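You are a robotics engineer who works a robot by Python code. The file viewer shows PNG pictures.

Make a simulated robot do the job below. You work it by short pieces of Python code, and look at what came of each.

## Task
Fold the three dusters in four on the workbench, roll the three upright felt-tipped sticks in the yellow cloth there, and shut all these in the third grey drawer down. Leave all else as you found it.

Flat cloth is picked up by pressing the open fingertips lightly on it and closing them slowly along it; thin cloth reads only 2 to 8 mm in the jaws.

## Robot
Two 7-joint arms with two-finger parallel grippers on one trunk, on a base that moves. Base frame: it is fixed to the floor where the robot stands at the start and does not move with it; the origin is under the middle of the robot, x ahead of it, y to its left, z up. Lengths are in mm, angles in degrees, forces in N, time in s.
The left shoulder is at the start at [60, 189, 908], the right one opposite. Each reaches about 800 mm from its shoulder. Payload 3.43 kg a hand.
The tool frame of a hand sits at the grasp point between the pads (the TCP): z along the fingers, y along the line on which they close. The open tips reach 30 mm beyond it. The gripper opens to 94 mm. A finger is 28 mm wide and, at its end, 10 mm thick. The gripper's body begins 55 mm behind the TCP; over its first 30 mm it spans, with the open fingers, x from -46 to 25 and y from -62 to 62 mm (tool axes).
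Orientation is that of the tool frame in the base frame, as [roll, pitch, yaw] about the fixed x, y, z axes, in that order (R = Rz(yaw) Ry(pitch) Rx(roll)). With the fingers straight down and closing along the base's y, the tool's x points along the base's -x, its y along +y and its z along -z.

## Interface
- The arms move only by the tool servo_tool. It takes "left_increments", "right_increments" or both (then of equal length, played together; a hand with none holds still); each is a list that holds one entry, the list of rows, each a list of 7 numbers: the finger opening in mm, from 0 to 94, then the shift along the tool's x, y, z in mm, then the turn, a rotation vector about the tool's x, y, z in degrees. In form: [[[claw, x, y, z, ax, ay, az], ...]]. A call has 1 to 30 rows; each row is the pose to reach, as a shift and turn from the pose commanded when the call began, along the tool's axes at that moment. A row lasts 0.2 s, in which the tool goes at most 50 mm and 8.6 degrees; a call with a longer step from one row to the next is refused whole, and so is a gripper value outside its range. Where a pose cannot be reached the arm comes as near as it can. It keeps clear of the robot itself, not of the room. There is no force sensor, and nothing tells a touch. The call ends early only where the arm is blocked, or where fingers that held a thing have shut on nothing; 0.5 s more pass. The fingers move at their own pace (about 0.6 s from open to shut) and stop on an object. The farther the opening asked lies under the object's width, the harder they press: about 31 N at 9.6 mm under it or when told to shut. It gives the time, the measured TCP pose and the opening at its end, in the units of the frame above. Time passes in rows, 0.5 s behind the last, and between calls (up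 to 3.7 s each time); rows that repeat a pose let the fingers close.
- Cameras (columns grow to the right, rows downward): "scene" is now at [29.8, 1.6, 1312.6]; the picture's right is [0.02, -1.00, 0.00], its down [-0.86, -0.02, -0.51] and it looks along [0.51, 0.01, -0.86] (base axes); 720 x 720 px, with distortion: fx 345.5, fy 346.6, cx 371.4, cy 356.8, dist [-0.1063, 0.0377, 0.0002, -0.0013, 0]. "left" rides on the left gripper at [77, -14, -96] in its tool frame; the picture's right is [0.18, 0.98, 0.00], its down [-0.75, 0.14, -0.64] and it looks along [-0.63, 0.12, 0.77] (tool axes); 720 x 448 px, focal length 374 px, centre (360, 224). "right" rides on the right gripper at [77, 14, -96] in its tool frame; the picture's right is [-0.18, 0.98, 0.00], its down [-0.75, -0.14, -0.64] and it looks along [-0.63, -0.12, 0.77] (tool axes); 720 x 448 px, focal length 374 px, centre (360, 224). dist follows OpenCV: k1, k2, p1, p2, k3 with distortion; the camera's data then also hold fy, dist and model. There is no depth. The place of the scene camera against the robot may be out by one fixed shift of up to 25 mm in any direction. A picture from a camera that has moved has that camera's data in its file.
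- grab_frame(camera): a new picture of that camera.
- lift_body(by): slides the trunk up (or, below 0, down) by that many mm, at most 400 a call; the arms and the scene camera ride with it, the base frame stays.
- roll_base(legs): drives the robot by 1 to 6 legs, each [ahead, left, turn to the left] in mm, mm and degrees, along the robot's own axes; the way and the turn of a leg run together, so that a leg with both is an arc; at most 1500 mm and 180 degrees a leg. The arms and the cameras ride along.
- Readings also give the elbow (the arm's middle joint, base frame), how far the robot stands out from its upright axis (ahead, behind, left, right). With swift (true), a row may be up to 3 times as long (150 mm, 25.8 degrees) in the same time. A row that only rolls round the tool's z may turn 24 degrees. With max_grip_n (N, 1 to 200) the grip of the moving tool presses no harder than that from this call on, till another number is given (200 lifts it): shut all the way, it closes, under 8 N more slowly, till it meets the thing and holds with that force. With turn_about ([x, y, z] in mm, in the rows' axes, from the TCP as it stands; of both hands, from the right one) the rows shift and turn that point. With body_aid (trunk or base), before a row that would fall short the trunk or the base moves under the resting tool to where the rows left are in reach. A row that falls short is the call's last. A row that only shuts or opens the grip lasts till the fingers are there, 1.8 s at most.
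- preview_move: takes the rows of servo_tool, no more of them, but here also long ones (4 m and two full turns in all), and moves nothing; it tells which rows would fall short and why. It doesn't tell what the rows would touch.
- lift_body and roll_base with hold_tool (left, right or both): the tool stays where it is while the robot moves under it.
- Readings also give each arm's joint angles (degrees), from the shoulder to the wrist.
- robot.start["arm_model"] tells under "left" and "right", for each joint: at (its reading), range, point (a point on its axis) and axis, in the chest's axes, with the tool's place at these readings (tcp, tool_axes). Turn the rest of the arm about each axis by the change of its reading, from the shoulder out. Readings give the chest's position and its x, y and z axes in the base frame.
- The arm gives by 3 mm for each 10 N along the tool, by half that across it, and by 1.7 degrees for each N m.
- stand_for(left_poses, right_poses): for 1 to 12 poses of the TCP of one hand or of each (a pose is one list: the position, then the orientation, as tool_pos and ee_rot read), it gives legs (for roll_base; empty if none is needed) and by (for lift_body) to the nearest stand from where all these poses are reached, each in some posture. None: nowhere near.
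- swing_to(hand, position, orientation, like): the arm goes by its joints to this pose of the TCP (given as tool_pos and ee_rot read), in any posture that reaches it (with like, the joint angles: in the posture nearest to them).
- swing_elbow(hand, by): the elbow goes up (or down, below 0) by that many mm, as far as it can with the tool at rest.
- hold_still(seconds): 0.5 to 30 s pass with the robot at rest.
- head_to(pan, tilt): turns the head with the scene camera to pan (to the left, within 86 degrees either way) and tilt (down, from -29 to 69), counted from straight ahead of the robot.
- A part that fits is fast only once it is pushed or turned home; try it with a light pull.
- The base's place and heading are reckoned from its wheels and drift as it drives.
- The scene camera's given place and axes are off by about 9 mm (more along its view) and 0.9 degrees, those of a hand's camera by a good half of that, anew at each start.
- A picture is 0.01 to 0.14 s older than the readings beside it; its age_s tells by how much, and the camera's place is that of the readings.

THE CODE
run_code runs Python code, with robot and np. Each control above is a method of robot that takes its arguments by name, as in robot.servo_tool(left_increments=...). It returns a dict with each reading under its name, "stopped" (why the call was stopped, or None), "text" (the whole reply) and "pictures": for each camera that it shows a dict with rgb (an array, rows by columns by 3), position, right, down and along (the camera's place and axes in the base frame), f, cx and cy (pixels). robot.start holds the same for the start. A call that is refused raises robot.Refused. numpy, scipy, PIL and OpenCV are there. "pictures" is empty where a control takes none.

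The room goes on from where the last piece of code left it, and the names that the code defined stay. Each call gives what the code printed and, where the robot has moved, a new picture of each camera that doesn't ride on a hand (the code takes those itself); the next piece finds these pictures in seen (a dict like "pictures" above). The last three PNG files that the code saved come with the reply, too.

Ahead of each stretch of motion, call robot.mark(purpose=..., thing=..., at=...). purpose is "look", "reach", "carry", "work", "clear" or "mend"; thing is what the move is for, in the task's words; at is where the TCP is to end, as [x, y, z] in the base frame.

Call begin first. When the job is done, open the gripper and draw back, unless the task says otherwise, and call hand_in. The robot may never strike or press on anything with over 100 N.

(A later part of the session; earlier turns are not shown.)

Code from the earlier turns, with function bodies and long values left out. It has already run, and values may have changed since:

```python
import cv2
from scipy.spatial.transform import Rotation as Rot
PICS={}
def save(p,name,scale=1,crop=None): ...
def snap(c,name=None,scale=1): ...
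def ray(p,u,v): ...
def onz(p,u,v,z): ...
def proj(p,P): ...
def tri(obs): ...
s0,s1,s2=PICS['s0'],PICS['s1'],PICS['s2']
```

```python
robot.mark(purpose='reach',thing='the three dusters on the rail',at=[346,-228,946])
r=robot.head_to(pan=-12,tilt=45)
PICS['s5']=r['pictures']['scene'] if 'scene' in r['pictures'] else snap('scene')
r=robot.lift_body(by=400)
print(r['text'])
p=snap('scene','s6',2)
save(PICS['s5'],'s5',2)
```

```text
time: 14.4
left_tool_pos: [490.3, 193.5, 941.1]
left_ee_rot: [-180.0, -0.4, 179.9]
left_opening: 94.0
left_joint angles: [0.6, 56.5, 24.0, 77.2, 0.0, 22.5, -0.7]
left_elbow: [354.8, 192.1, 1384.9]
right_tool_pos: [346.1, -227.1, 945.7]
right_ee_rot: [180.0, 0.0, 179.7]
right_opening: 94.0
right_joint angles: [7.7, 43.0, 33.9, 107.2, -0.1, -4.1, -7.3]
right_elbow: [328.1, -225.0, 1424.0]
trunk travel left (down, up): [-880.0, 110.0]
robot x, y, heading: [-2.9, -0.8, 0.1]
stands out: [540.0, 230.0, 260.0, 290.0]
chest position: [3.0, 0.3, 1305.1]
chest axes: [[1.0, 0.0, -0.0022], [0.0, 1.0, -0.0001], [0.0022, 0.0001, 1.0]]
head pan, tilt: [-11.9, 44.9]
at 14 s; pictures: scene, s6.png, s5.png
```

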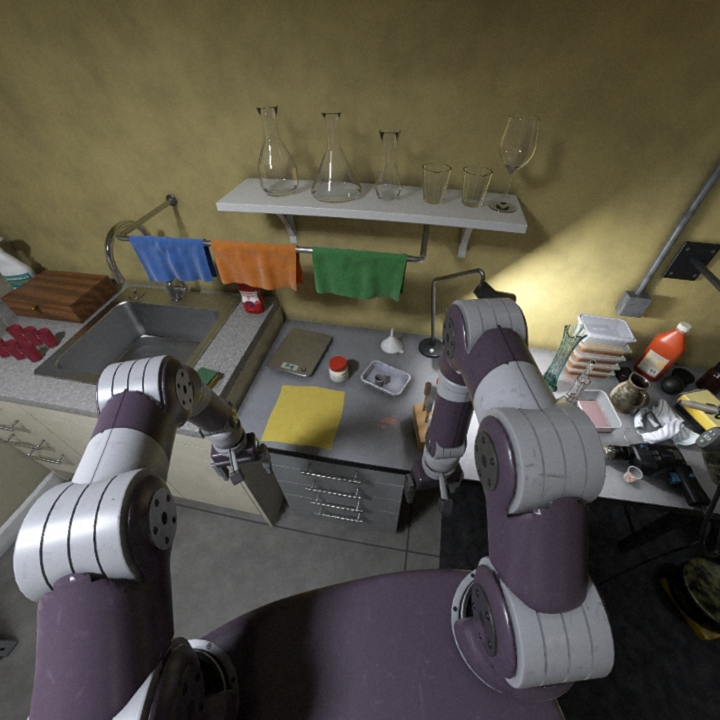

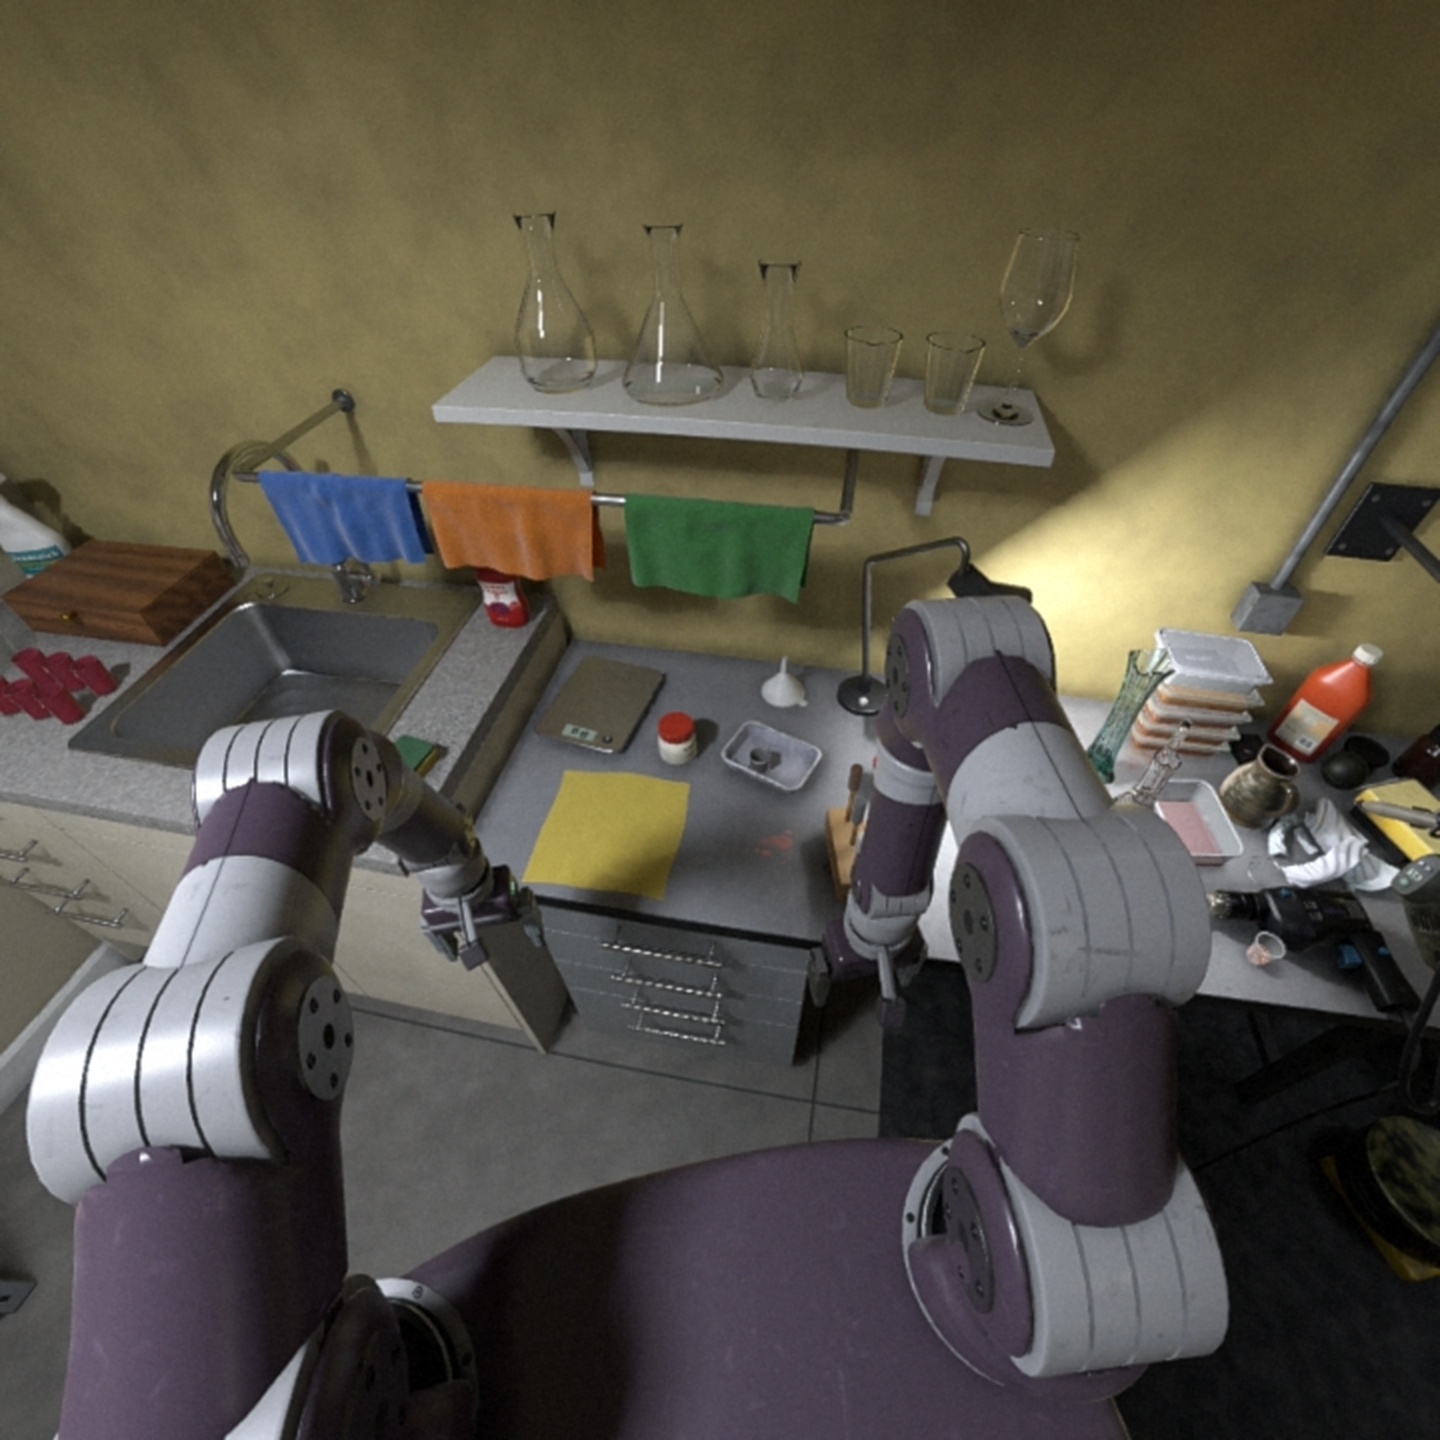

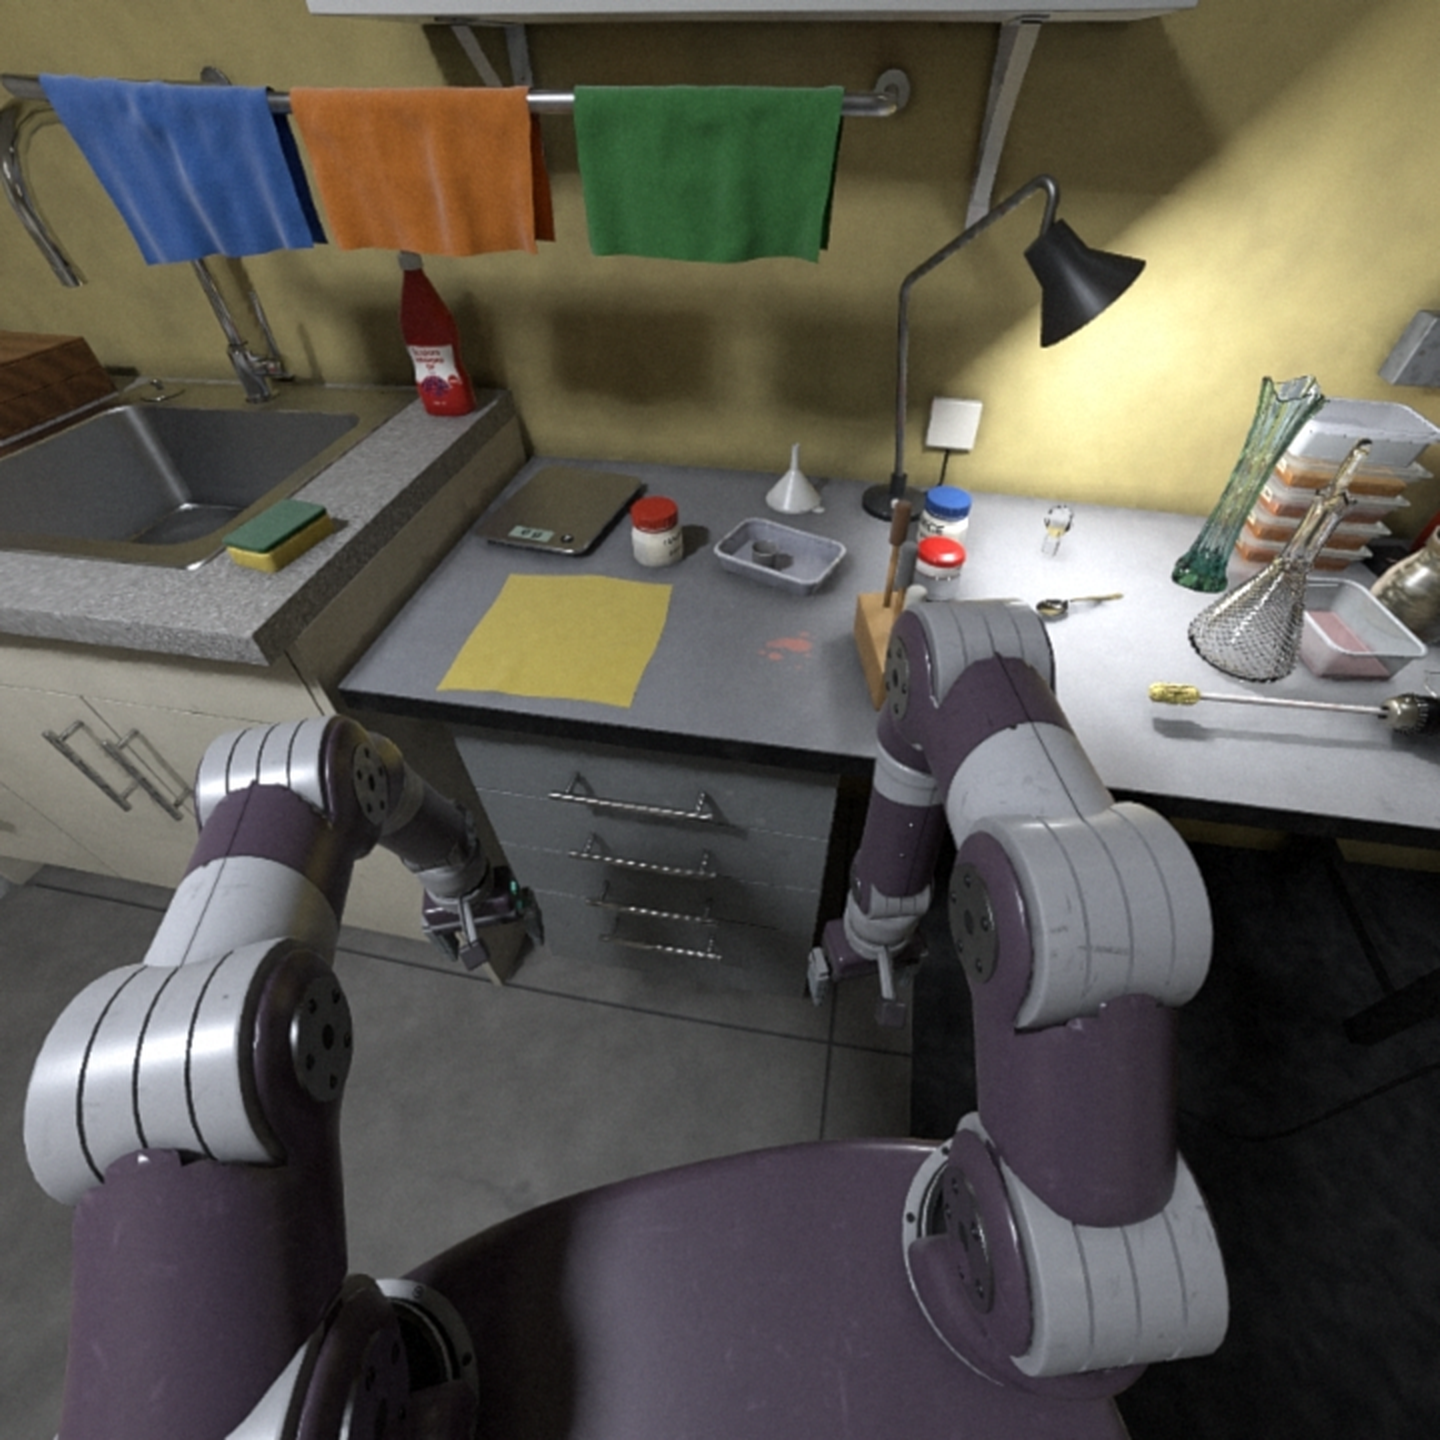

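```python
s5,s6=PICS['s5'],PICS['s6']
pts={
'yel FL':((437,689),(524,879)),'yel FR':((631,706),(664,898)),'yel BR':((673,585),(690,782)),'yel BL':((510,574),(564,770)),
'bench BL':((533,457),(570,641)),
'green TL':((575,87),(626,496)),'green TR':((843,88),(814,509)),'green BR':((818,262),(797,602)),'green BL':((594,253),(635,585)),
'green backBR':((829,249),(807,583)),
'or TL':((291,88),(422,481)),'or TR':((528,87),(591,491)),'or BR':((536,253),(593,581)),'or BL':((341,249),(446,567)),'or backBR':((555,241),(606,566)),
'blue TL':((41,76),(259,473)),'blue TR':((266,88),(406,479)),'blue BL':((148,264),(302,562)),'blue BR':((313,247),(425,562)),'blue backBR':((328,243),(434,553)),
'shelf FL bottom':((310,13),(436,420)),'shelf FR bottom':((1196,6),(1050,465)),
'rail mount L':((214,80),(343,401)),'funnel tip':((796,444),(785,657)),
'stick1 top':((903,503),(857,766)),'block BL top':((857,596),(827,810)),
'h1 L':((550,795),(601,944)),'h1 R':((716,818),(722,964)),'h2 L':((569,853),(612,976)),'h2 R':((718,876),(722,996)),
'h3 L':((586,902),(623,1004)),'h3 R':((719,921),(725,1021)),'h4 L':((602,938),(637,1028)),'h4 R':((721,958),(725,1043)),
'red jar top':((654,511),(676,725)),'lamp elbow':((905,286),(869,560)),'lamp top':((1045,180),(958,541)),'bottle cap':((408,258),(478,560)),
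'spout':((72,283),(240,566)),'stain':((793,646),(775,843)),
}
T={}
for k,(a,b) in pts.items():
    X,e=tri([(s5,a[0]/2,a[1]/2),(s6,b[0]/2,b[1]/2)]);T[k]=X
th=np.radians(-21.8); N=np.array([np.cos(th),np.sin(th),0]); Lf=np.array([-np.sin(th),np.cos(th),0])
for k,X in T.items(): print(f'{k:16s}',X,'  n,l',np.array([X@N,X@Lf]))
```

```text
yel FL           [659.1 193.1 823. ]   n,l [540.2 424. ]
yel FR           [587.5 -14.8 821.5]   n,l [551.  204.4]
yel BR           [796.5 -87.6 824.4]   n,l [772.1 214.4]
yel BL           [863.1 121.5 828.5]   n,l [756.2 433.3]
bench BL         [1208.8   97.5  834.4]   n,l [1086.1  539.4]
green TL         [ 853.   -41.7 1324.1]   n,l [807.5 278.1]
green TR         [ 773.1 -261.9 1323.9]   n,l [815.1  43.9]
green BR         [ 765.8 -246.2 1193.8]   n,l [802.5  55.8]
green BL         [ 847.1  -39.7 1195.4]   n,l [801.3 277.7]
green backBR     [ 799.5 -268.2 1198.4]   n,l [841.9  47.9]
or TL            [ 959.6  219.5 1324.7]   n,l [809.4 560.2]
or TR            [ 876.    -0.  1324.3]   n,l [813.4 325.3]
or BR            [ 870.4   16.9 1194.6]   n,l [801.9 338.9]
or BL            [ 948.5  222.1 1198.2]   n,l [798.2 558.4]
or backBR        [ 895.5   -3.2 1200.1]   n,l [832.7 329.6]
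blue TL          [1051.6  458.1 1323.6]   n,l [806.3 815.8]
blue TR          [ 971.8  243.4 1324.4]   n,l [811.9 586.9]
blue BL          [1047.1  457.7 1180.4]   n,l [802.3 813.8]
blue BR          [ 968.5  254.5 1198.8]   n,l [804.7 595.9]
blue backBR      [ 992.   244.6 1198. ]   n,l [830.2 595.6]
shelf FL bottom  [1034.6  197.  1374.7]   n,l [887.4 567.1]
shelf FR bottom  [ 739.1 -548.6 1374.2]   n,l [ 890.  -234.9]
rail mount L     [1299.7  394.5 1326.2]   n,l [1060.2  849. ]
funnel tip       [ 969.1 -293.6  921.2]   n,l [1008.8   87.3]
stick1 top       [ 627.7 -306.4 1005.9]   n,l [696.5 -51.4]
block BL top     [ 653.5 -282.   878.7]   n,l [711.5 -19.2]
h1 L             [613.  100.5 667.4]   n,l [531.9 321. ]
h1 R             [542.4 -92.4 660.5]   n,l [538.  115.6]
h2 L             [616.3 100.7 535.3]   n,l [534.8 322.4]
h2 R             [543.5 -90.7 528.9]   n,l [538.3 117.6]
h3 L             [619.8  99.2 396.9]   n,l [538.7 322.3]
h3 R             [549.7 -92.3 392.6]   n,l [544.7 118.4]
h4 L             [594.9  85.  324.6]   n,l [520.8 299.9]
h4 R             [554.1 -91.9 258.9]   n,l [548.6 120.5]
red jar top      [866.6 -77.6 894. ]   n,l [833.4 249.7]
lamp elbow       [ 937.6 -415.2 1130.3]   n,l [1024.8  -37.3]
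lamp top         [ 767.3 -466.1 1260. ]   n,l [ 885.5 -147.8]
bottle cap       [ 991.4  175.3 1178.1]   n,l [855.4 531. ]
spout            [1107.8  579.9 1154.7]   n,l [813.2 949.9]
stain            [ 644.6 -203.1  826.1]   n,l [673.9  50.8]
at 14 s; pictures: none, as the robot has not moved
```

```python
def projN(p,P):
    P=P-np.array(p['position'])
    d=P@p['along']; x=P@p['right']/d; y=P@p['down']/d
    if 'dist' in p:
        k1,k2,p1,p2,k3=p['dist']; r2=x*x+y*y; f=1+k1*r2+k2*r2*r2+k3*r2**3
        x,y=x*f+2*p1*x*y+p2*(r2+2*x*x), y*f+p1*(r2+2*y*y)+2*p2*x*y
        u,v=p['f']*x+p['cx'],p['fy']*y+p['cy']
    else: u,v=p['f']*x+p['cx'],p['f']*y+p['cy']
    u=np.where(d>0,u,-1); return u,v
def W(n,l,z): return n*N+l*Lf+np.array([0,0,z])
def B(X): X=np.array(X,float); return np.array([X@N,X@Lf,X[2]])
def ortho(p,z,n0,n1,l0,l1,s=1.0,grid=50,name=None):
    ns=np.arange(n1,n0,-1/s); ls=np.arange(l1,l0,-1/s)
    P=ns[:,None,None]*N+ls[None,:,None]*Lf+np.array([0,0,z])
    u,v=projN(p,P)
    im=cv2.remap(p['rgb'],u.astype('f4'),v.astype('f4'),cv2.INTER_CUBIC)
    if grid:
        ov=im.copy()
        for n in range(int(np.ceil(n0/grid)*grid),int(n1),grid):
            y=int(round((n1-n)*s)); cv2.line(ov,(0,y),(im.shape[1],y),(0,255,255),1)
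        for l in range(int(np.ceil(l0/grid)*grid),int(l1),grid):
            x=int(round((l1-l)*s)); cv2.line(ov,(x,0),(x,im.shape[0]),(0,255,255),1)
        im=cv2.addWeighted(im,.75,ov,.25,0)
        for n in range(int(np.ceil(n0/grid)*grid),int(n1),grid):
            y=int(round((n1-n)*s)); cv2.putText(im,str(n),(2,y-2),0,.4,(255,0,0),1)
        for l in range(int(np.ceil(l0/grid)*grid),int(l1),grid):
            x=int(round((l1-l)*s)); cv2.putText(im,str(l),(x+2,12),0,.4,(255,0,0),1)
    if name: save(im,name)
    return im
ortho(s2,825,450,1120,-750,620,1.1,name='o2')
ortho(s5,825,450,1120,-750,620,1.1,name='o5')
PICS['l1']=snap('left');PICS['r1']=snap('right')
save(np.vstack([PICS['l1']['rgb'],PICS['r1']['rgb']]),'hands')
```

```text
at 14 s; pictures: o2.png, o5.png, hands.png
```

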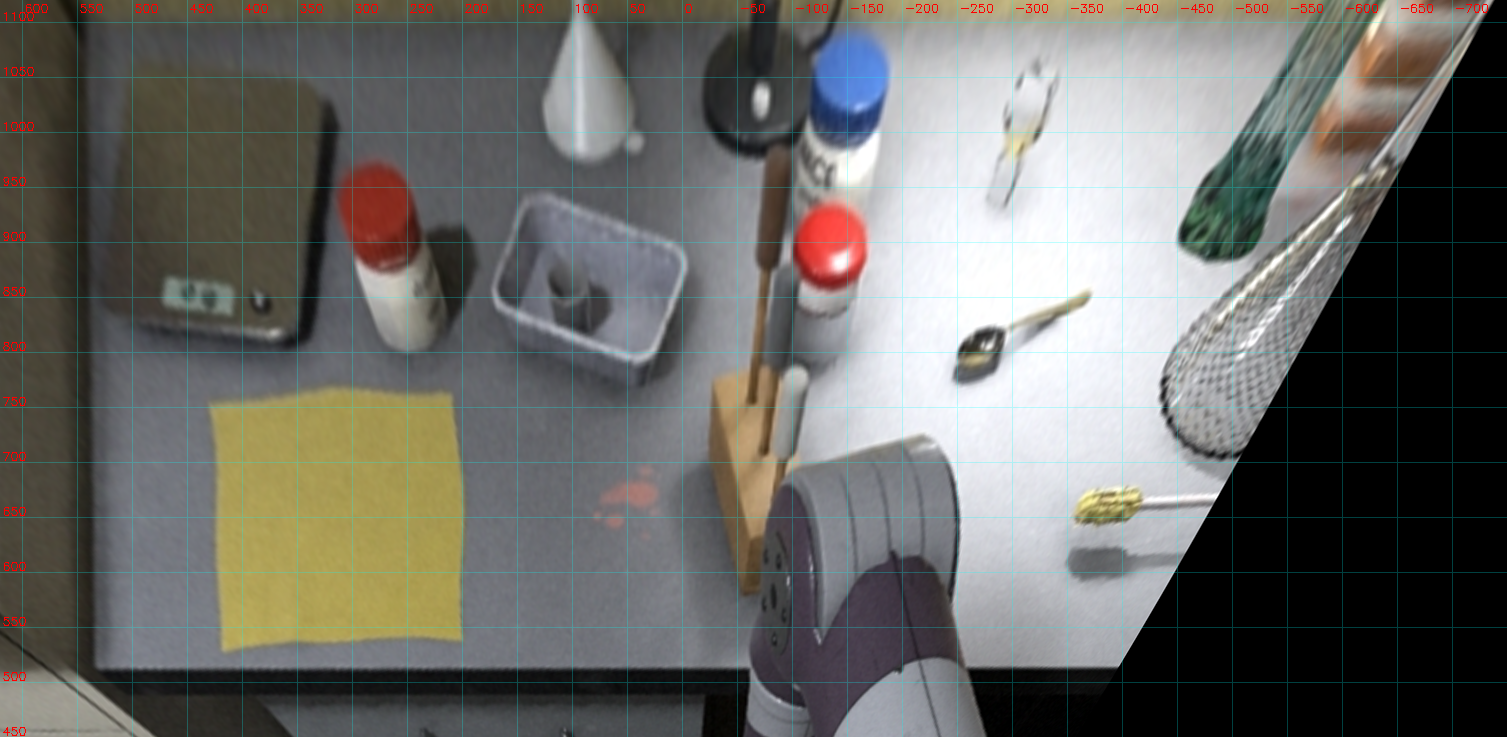

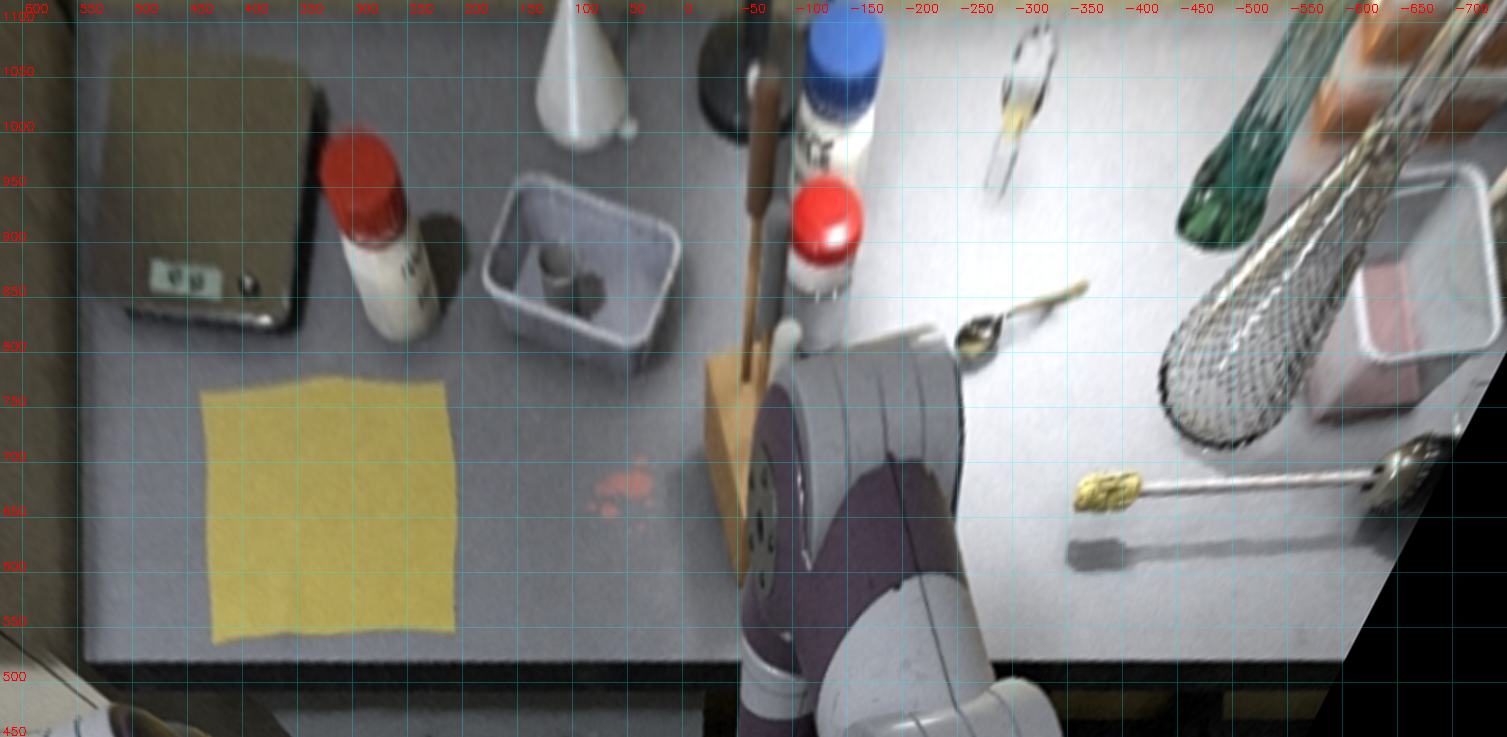

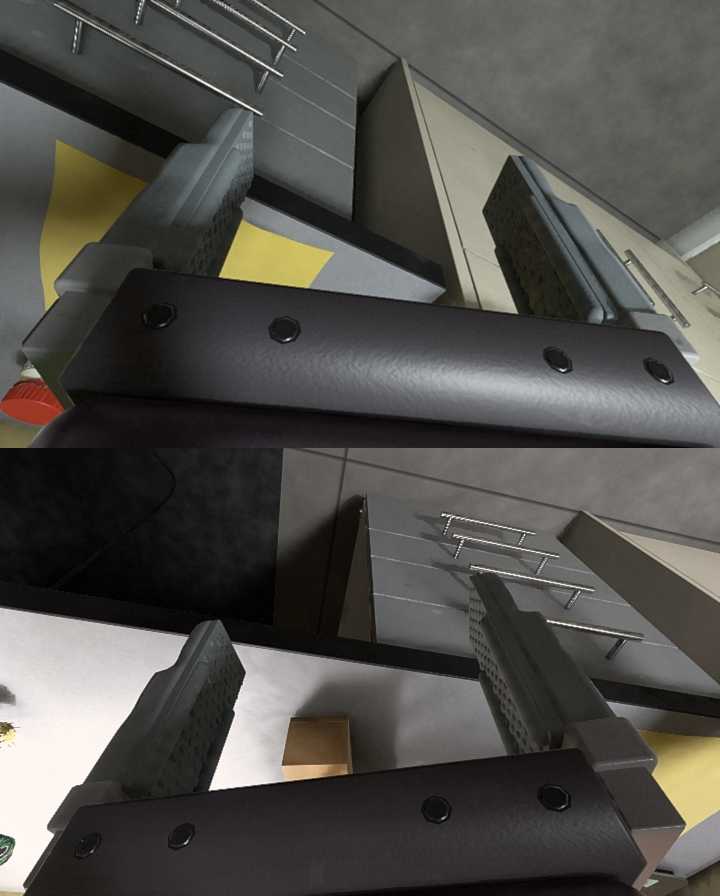

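```python
from scipy.optimize import least_squares
AM=robot.start['arm_model']
def fk(hand,q):
    m=AM[hand]; Rm=np.eye(3); t=np.zeros(3); pts=[]
    for i in range(7):
        a=np.array(m['axis'][i]);a=a/np.linalg.norm(a); p=np.array(m['point'][i])
        pts.append(Rm@p+t)
        Ri=Rot.from_rotvec(a*np.radians(q[i]-m['at'][i])).as_matrix()
        t=Rm@(p-Ri@p)+t; Rm=Rm@Ri
    return Rm@np.array(m['tcp'])+t, Rm@np.array(m['tool_axes']).T, np.array(pts)
def ik(hand,p,R,q0,w=0.02):
    rg=np.array(AM[hand]['range']); q0=np.clip(q0,rg[:,0]+.5,rg[:,1]-.5)
    def f(q):
        pp,RR,_=fk(hand,q)
        return np.r_[pp-p, 200*Rot.from_matrix(RR@R.T).as_rotvec(), w*(q-q0)]
    s=least_squares(f,q0,bounds=(rg[:,0],rg[:,1]),max_nfev=60)
    return s.x,np.linalg.norm(s.fun[:6])
# finger overlay in tool frame
def toolcam(hand):
    s=-1 if hand=='left' else 1
    p=PICS['l1' if hand=='left' else 'r1']
    return p
ST=robot.grab_frame(camera='right'); print(ST.keys()); print(ST['text'])
def RfromE(e): return Rot.from_euler('xyz',e,degrees=True).as_matrix()
P=np.array([346.1,-227.1,945.7]);R=RfromE([180,0,179.7])
p=PICS['r1']; im=cv2.resize(p['rgb'],None,fx=2,fy=2,interpolation=cv2.INTER_CUBIC)
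for y in (-47,47):
    for z in (30,10,-10,-30,-55):
        a=proj(p,P+R@np.array([14,y,z]))*2;b=proj(p,P+R@np.array([-14,y,z]))*2;c=proj(p,P+R@np.array([14,y+np.sign(y)*10,z]))*2
        cv2.line(im,tuple(a.astype(int)),tuple(b.astype(int)),(255,0,0),1);cv2.line(im,tuple(a.astype(int)),tuple(c.astype(int)),(0,255,0),1)
save(im,'fing')
save(s2,'hl',8,(200,610,300,715))
```

```text
dict_keys(['stopped', 'text', 'taken', 'pictures'])
taken
at 14 s; pictures: fing.png, hl.png
```

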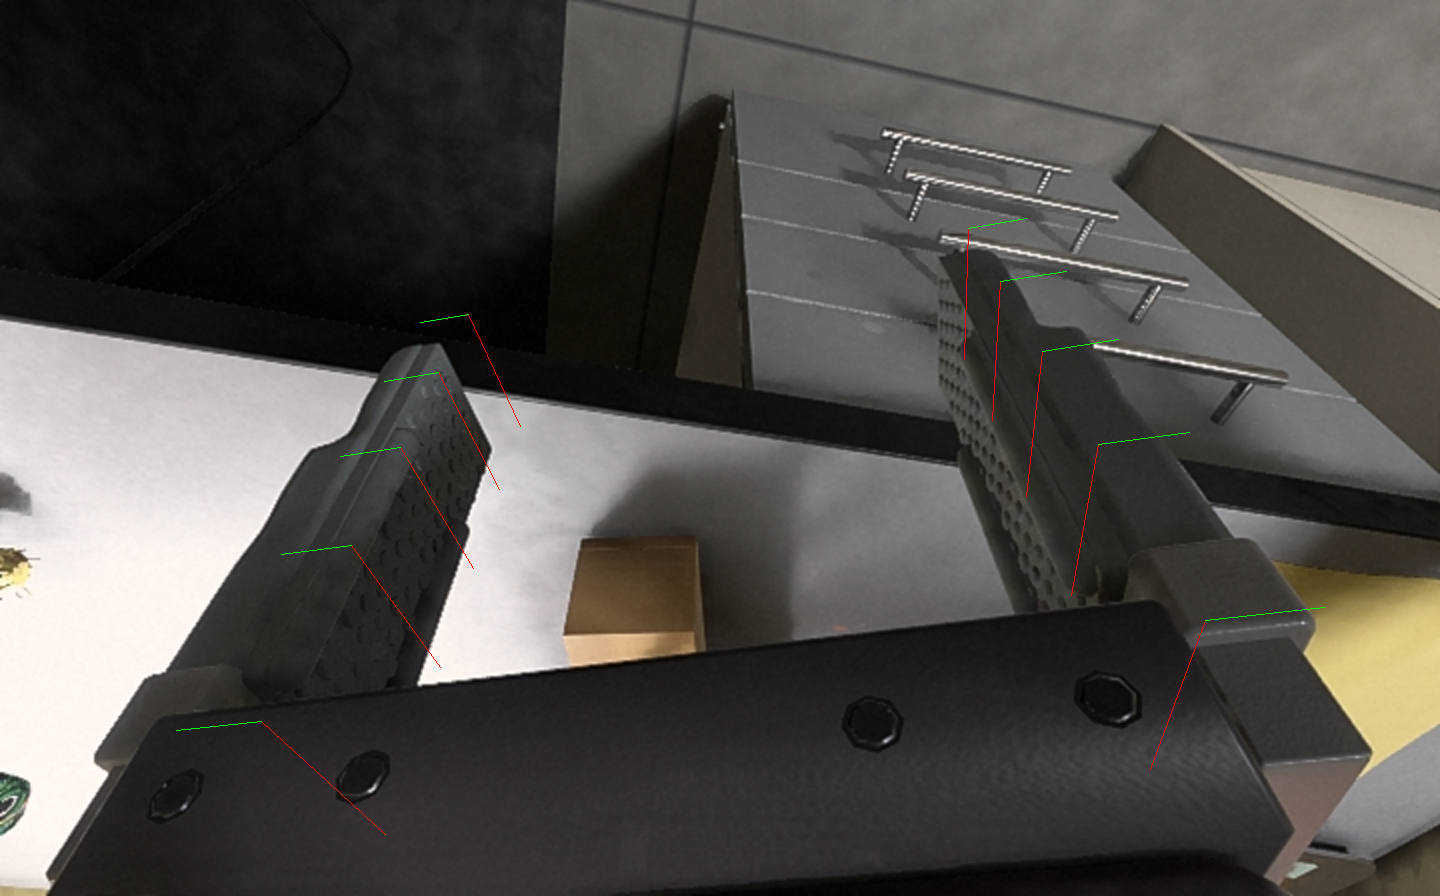

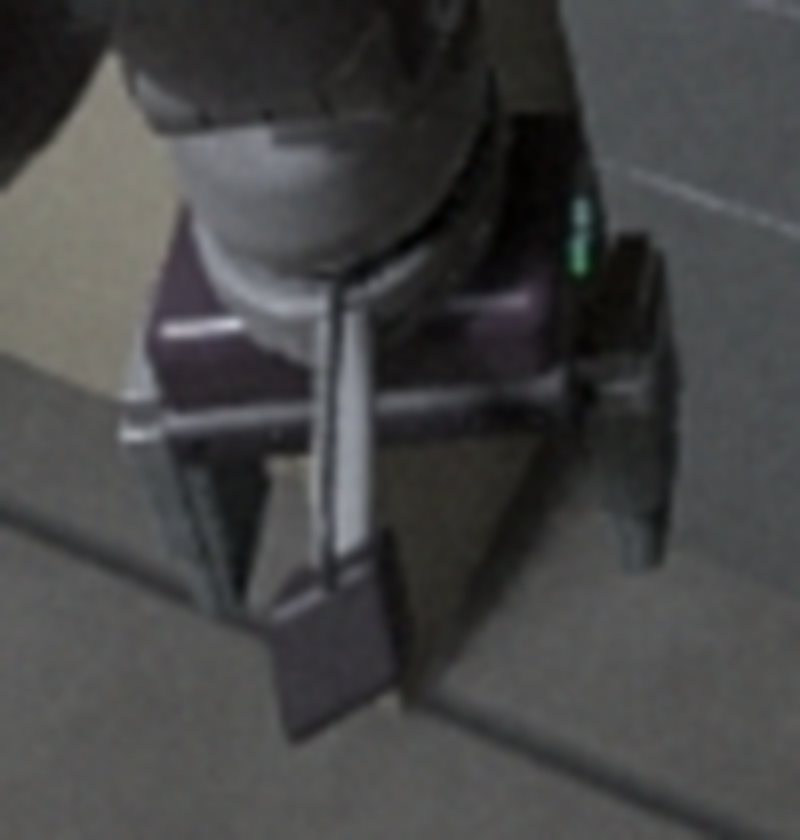

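```python
def Rb(tilt,roll=0,yaw=0):
    # bench-frame tool orientation: tilt = degrees from straight down towards +n; roll about the tool z (0: camera under/behind); yaw about vertical
    R0=np.diag([-1.,1,-1])
    return Rot.from_euler('z',yaw,degrees=True).as_matrix()@Rot.from_euler('y',-tilt,degrees=True).as_matrix()@R0@Rot.from_euler('z',roll,degrees=True).as_matrix()
print(np.round(Rb(80,0),2)); print('roll +90 x axis',Rb(80,90)[:,0])
qL=np.array([0.6,56.5,24.0,77.2,0.0,22.5,-0.7]);qR=np.array([7.7,43.0,33.9,107.2,-0.1,-4.1,-7.3])
for nb in (60,110,160,210):
  for zc in (1205,1305,1400):
    out=[]
    for name,p,R in [('rail40',[831,100,1296],Rb(40,-90)),('rail50',[834,100,1299],Rb(50,-90)),('off',[740,100,1390],Rb(65,-90)),('bench',[535,100,845],Rb(80,-90)),('bench2',[535,-100,850],Rb(80,90))]:
        q0=qL.copy();q0[6]=90 if name!='bench2' else -90
        q,e=ik('left',np.array(p)-[nb,0,zc],R,q0)
        out.append(f'{name}:{e:.0f} {np.round(q).astype(int).tolist()}' if name in('rail40','bench','bench2') else f'{name}:{e:.0f}')
    print(nb,zc,*out)
```

```text
[[-0.2  0.   1. ]
 [ 0.   1.   0. ]
 [-1.   0.  -0.2]]
roll +90 x axis [-0.  1. -0.]
60 1205 rail40:32 [-9, 65, -12, 26, -6, 55, 100] rail50:11 off:0 bench:0 [-22, 66, 58, 69, 22, -92, 95] bench2:0 [-53, 79, 31, 63, 55, -76, -96]
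60 1305 rail40:9 [-9, 76, -12, 20, -7, 55, 100] rail50:0 off:0 bench:0 [-23, 94, 44, 50, 22, -88, 93] bench2:0 [-53, 107, 17, 43, 56, -72, -101]
60 1400 rail40:0 [-9, 76, -7, 29, -8, 42, 103] rail50:0 off:0 bench:0 [-23, 129, 18, 30, 23, -77, 89] bench2:26 [-52, 145, -12, 20, 59, -59, -114]
110 1205 rail40:6 [-9, 56, -12, 40, -7, 55, 101] rail50:0 off:0 bench:0 [-28, 65, 64, 71, 28, -97, 99] bench2:0 [-60, 76, 34, 68, 61, -79, -91]
110 1305 rail40:0 [-9, 50, 2, 51, -10, 38, 105] rail50:0 off:0 bench:0 [-28, 93, 50, 53, 28, -94, 97] bench2:0 [-60, 103, 22, 48, 62, -76, -96]
110 1400 rail40:0 [-9, 52, 9, 55, -15, 24, 111] rail50:0 off:0 bench:0 [-28, 125, 26, 34, 28, -84, 92] bench2:14 [-60, 147, -12, 20, 66, -65, -114]
160 1205 rail40:0 [-10, 36, 1, 58, -9, 46, 104] rail50:0 off:0 bench:0 [-38, 65, 68, 73, 38, -101, 106] bench2:0 [-68, 75, 36, 72, 68, -81, -87]
160 1305 rail40:0 [-10, 35, 10, 68, -14, 29, 110] rail50:0 off:0 bench:0 [-38, 94, 54, 55, 38, -98, 104] bench2:0 [-68, 101, 24, 52, 69, -79, -92]
160 1400 rail40:0 [-10, 36, 23, 66, -24, 17, 121] rail50:0 off:0 bench:0 [-38, 125, 30, 37, 37, -89, 97] bench2:5 [-68, 149, -12, 20, 74, -71, -113]
210 1205 rail40:0 [-12, 23, 5, 73, -12, 39, 108] rail50:0 off:0 bench:0 [-54, 68, 69, 76, 54, -100, 117] bench2:0 [-77, 75, 36, 75, 76, -81, -84]
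210 1305 rail40:0 [-12, 23, 16, 80, -20, 23, 117] rail50:0 off:16 bench:0 [-54, 96, 54, 58, 53, -97, 113] bench2:0 [-77, 100, 25, 56, 77, -80, -89]
210 1400 rail40:0 [-12, 19, 44, 66, -32, 14, 130] rail50:0 off:0 bench:0 [-54, 125, 32, 41, 53, -90, 104] bench2:0 [-78, 147, -9, 22, 82, -76, -111]
at 14 s; pictures: none, as the robot has not moved
```

```python
S={}
def upd(r):
    for k,v in r.items():
        if k not in('pictures','text'): S[k]=v
    return r
def leg_to(x,y,h):
    x0,y0,h0=S['robot x, y, heading']; t=np.radians(h-h0); a=np.radians(h0)
    d=np.array([[np.cos(a),np.sin(a)],[-np.sin(a),np.cos(a)]])@np.array([x-x0,y-y0])
    if abs(t)>1e-4:
        V=np.array([[np.sin(t),-(1-np.cos(t))],[1-np.cos(t),np.sin(t)]])/t; d=np.linalg.solve(V,d)
    return [float(d[0]),float(d[1]),float(h-h0)]
upd(r)
g=W(115,125,0); leg=leg_to(g[0],g[1],-21.8); print(leg)
robot.mark(purpose='reach',thing='the green duster',at=W(605,318,941).tolist())
r=upd(robot.roll_base(legs=[leg])); print(r['text'])
r=upd(robot.head_to(pan=0,tilt=48))
snap('scene','s7',2)
PICS['l2']=snap('left');PICS['r2']=snap('right');PICS['l2']['st']=dict(S);PICS['r2']['st']=dict(S)
save(np.vstack([PICS['l2']['rgb'],PICS['r2']['rgb']]),'hands')
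```

```text
[140.19972980021006, 102.836104009466, -21.900000000000002]
time: 16.4
left_tool_pos: [684.2, 67.9, 940.8]
left_ee_rot: [180.0, -0.5, 157.8]
left_opening: 94.0
left_joint angles: [0.6, 56.5, 24.0, 77.2, 0.0, 22.7, -0.6]
left_elbow: [557.0, 117.8, 1384.9]
right_tool_pos: [392.6, -267.3, 945.7]
right_ee_rot: [-180.0, -0.1, 157.6]
right_opening: 94.0
right_joint angles: [7.7, 42.9, 33.8, 107.2, 0.0, -4.0, -7.4]
right_elbow: [375.1, -257.9, 1424.2]
trunk travel left (down, up): [-877.0, 113.0]
robot x, y, heading: [154.3, 74.6, -22.0]
stands out: [540.0, 250.0, 260.0, 290.0]
chest position: [160.2, 72.6, 1305.1]
chest axes: [[0.9262, -0.3769, -0.0034], [0.3769, 0.9263, -0.0004], [0.0033, -0.0009, 1.0]]
head pan, tilt: [-11.9, 45.0]
at 18 s; pictures: scene, s7.png, hands.png
```

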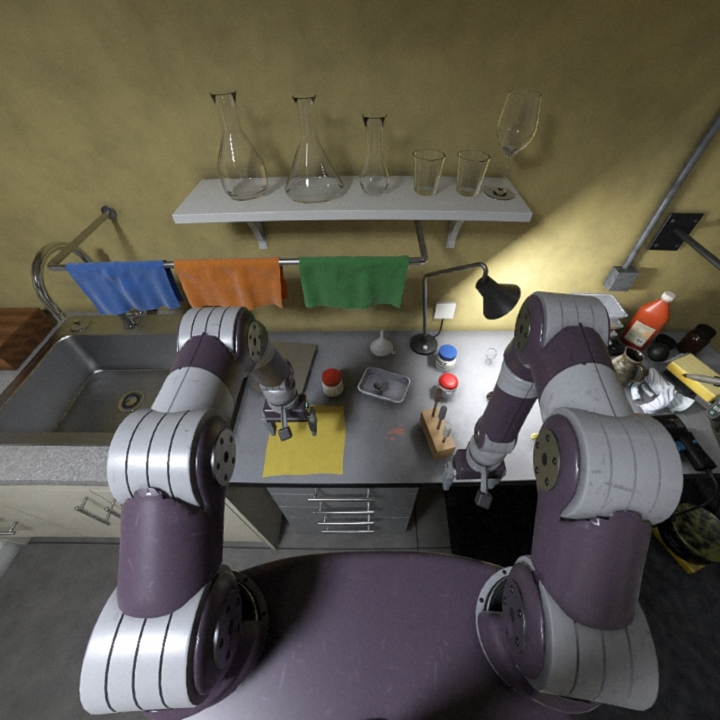

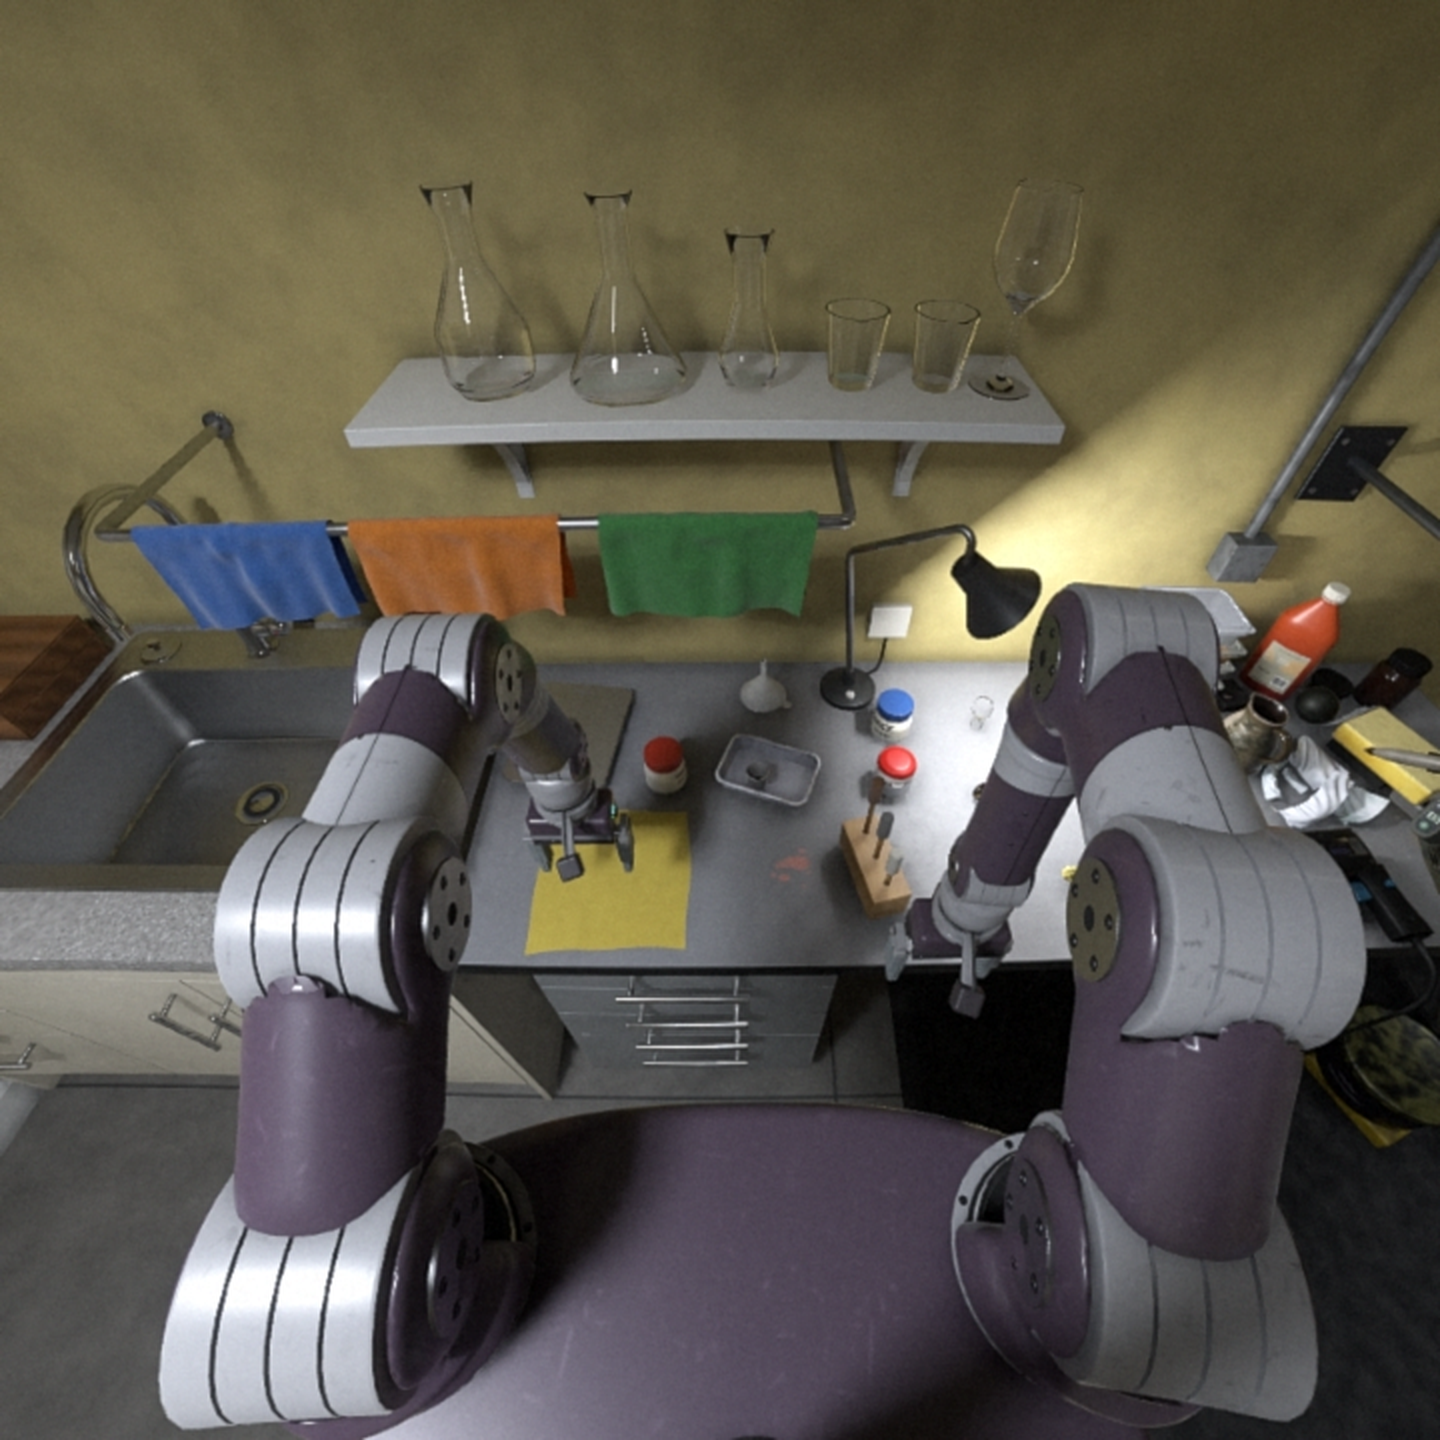

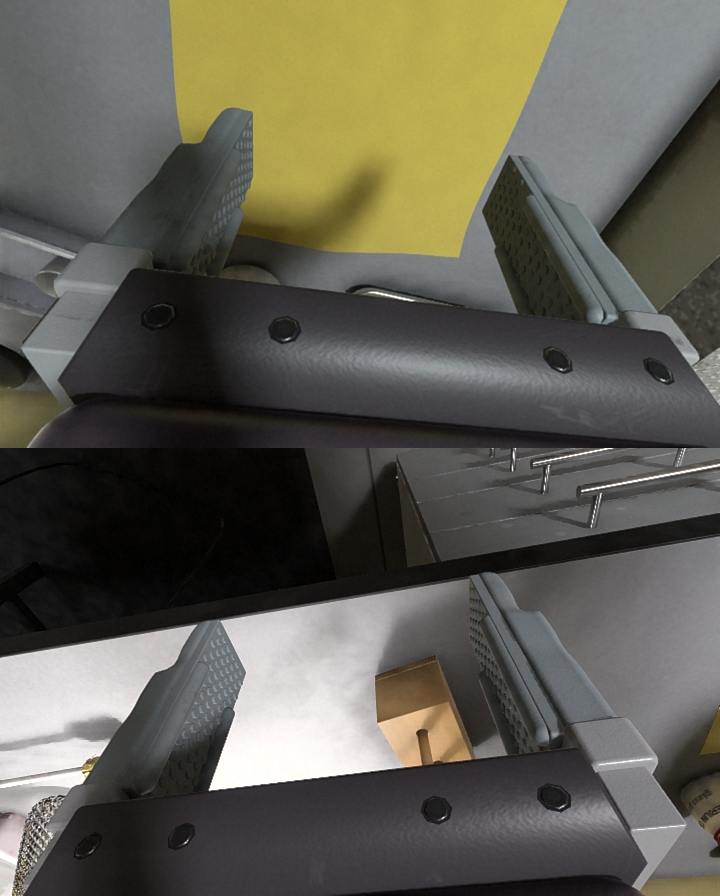

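```python
import itertools
sift=cv2.SIFT_create(4000,contrastThreshold=0.02)
def feats(p):
    if 'kp' not in p:
        g=cv2.cvtColor(p['rgb'],cv2.COLOR_RGB2GRAY); g=cv2.createCLAHE(2.0,(6,6)).apply(g)
        kp,de=sift.detectAndCompute(g,None); p['kp']=np.array([k.pt for k in kp])-0.25; p['de']=de
    return p['kp'],p['de']
def camrays(p,uv):
    uv=np.array(uv,float).reshape(-1,1,2)
    if 'dist' in p:
        K=np.array([[p['f'],0,p['cx']],[0,p['fy'],p['cy']],[0,0,1]])
        xy=cv2.undistortPointsIter(uv,K,np.array(p['dist'],float),None,None,(3,50,1e-9))[:,0]
    else: xy=(uv[:,0]-[p['cx'],p['cy']])/p['f']
    d=np.c_[xy,np.ones(len(xy))]; return d/np.linalg.norm(d,axis=1,keepdims=True)
def Rc(p): return np.c_[p['right'],p['down'],p['along']]
def match(a,b,ratio=.75):
    ka,da=feats(a);kb,db=feats(b)
    m=[x for x,y in cv2.BFMatcher().knnMatch(da,db,k=2) if x.distance<ratio*y.distance]
    return ka[[x.queryIdx for x in m]],kb[[x.trainIdx for x in m]]
def epi(oa,da,ob,db):
    t=ob-oa; t=t/np.linalg.norm(t); n1=np.cross(t,da); n2=np.cross(t,db)
    return np.sum(n1*db,1)/np.sqrt(np.sum(n1*n1,1)+np.sum(n2*n2,1))*345
def depth(oa,da,ob,db):
    t=ob-oa; c=np.cross(da,db); return np.sum(np.cross(t,db)*c,1)/np.sum(c*c,1)
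names=['s0','s1','s2','s3','s4','s5','s6','s7']; M=[]
for a,b in itertools.combinations(names,2):
    A,Bb=PICS[a],PICS[b]; ua,ub=match(A,Bb)
    if len(ua)<5: continue
    ra,rb=camrays(A,ua),camrays(Bb,ub)
    e=epi(A['position'],ra@Rc(A).T,Bb['position'],rb@Rc(Bb).T)
    ang=np.degrees(np.arccos(np.sum((ra@Rc(A).T)*(rb@Rc(Bb).T),1).clip(-1,1)))
    bl=np.linalg.norm(A['position']-Bb['position'])
    ok=(abs(e)<8)&(ang<3+np.degrees(bl/450))
    if a!=b and (b in('s6','s7')): ok&=np.linalg.norm(ua-ub,axis=1)>8
    if ok.sum()>=8: M.append((a,b,ra[ok],rb[ok])); print(a,b,ok.sum(),np.median(abs(e[ok])).round(2),end=' | ')
def pose(nm,x):
    p=PICS[nm]; R=Rc(p)@Rot.from_rotvec(np.radians(x[:3])).as_matrix(); o=p['position']+Rc(p)@x[3:6]
    if nm=='s7':
        Rz=Rot.from_euler('z',x[8],degrees=True).as_matrix(); c=np.array([154,75,0]); o=Rz@(o-c)+c+[x[6],x[7],0]; R=Rz@R
    return o,R
def res(x):
    out=[]
    for a,b,ra,rb in M:
        oa,Ra=pose(a,x);ob,Rb_=pose(b,x); out.append(epi(oa,ra@Ra.T,ob,rb@Rb_.T))
    return np.r_[np.concatenate(out), x[:3]/0.6*.4, x[3:6]/6*.4, x[6:8]/4*.4,x[8]/.4*.4]
sol=least_squares(res,np.zeros(9),loss='cauchy',f_scale=.4)
np.set_printoptions(precision=2,suppress=True)
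print('\n',sol.x,np.median(abs(res(sol.x))),np.median(abs(res(np.zeros(9)))))
print(np.sqrt(np.diag(np.linalg.inv(sol.jac.T@sol.jac)))*.4)
```

```text
s0 s1 53 1.81 | s0 s2 151 1.33 | s0 s3 46 0.22 | s0 s4 14 0.25 | s0 s5 324 1.05 | s0 s6 71 1.36 | s0 s7 28 1.8 | s1 s2 75 0.84 | s1 s3 8 3.56 | s1 s5 97 1.36 | s1 s6 35 0.97 | s1 s7 31 0.92 | s2 s3 88 1.76 | s2 s4 16 2.06 | s2 s5 287 0.51 | s2 s6 65 0.81 | s2 s7 24 1.56 | s3 s4 302 0.63 | s3 s5 46 0.72 | s5 s6 39 0.88 | s5 s7 24 1.89 | s6 s7 193 0.77 | 
 [-0.61  0.34  0.38 -3.08  3.43 13.32 -1.42  0.21  0.27] 0.28815111602403143 0.9082163595114209
[0.02 0.02 0.01 0.29 0.34 0.94 0.73 0.61 0.03]
at 18 s; pictures: none, as the robot has not moved
```

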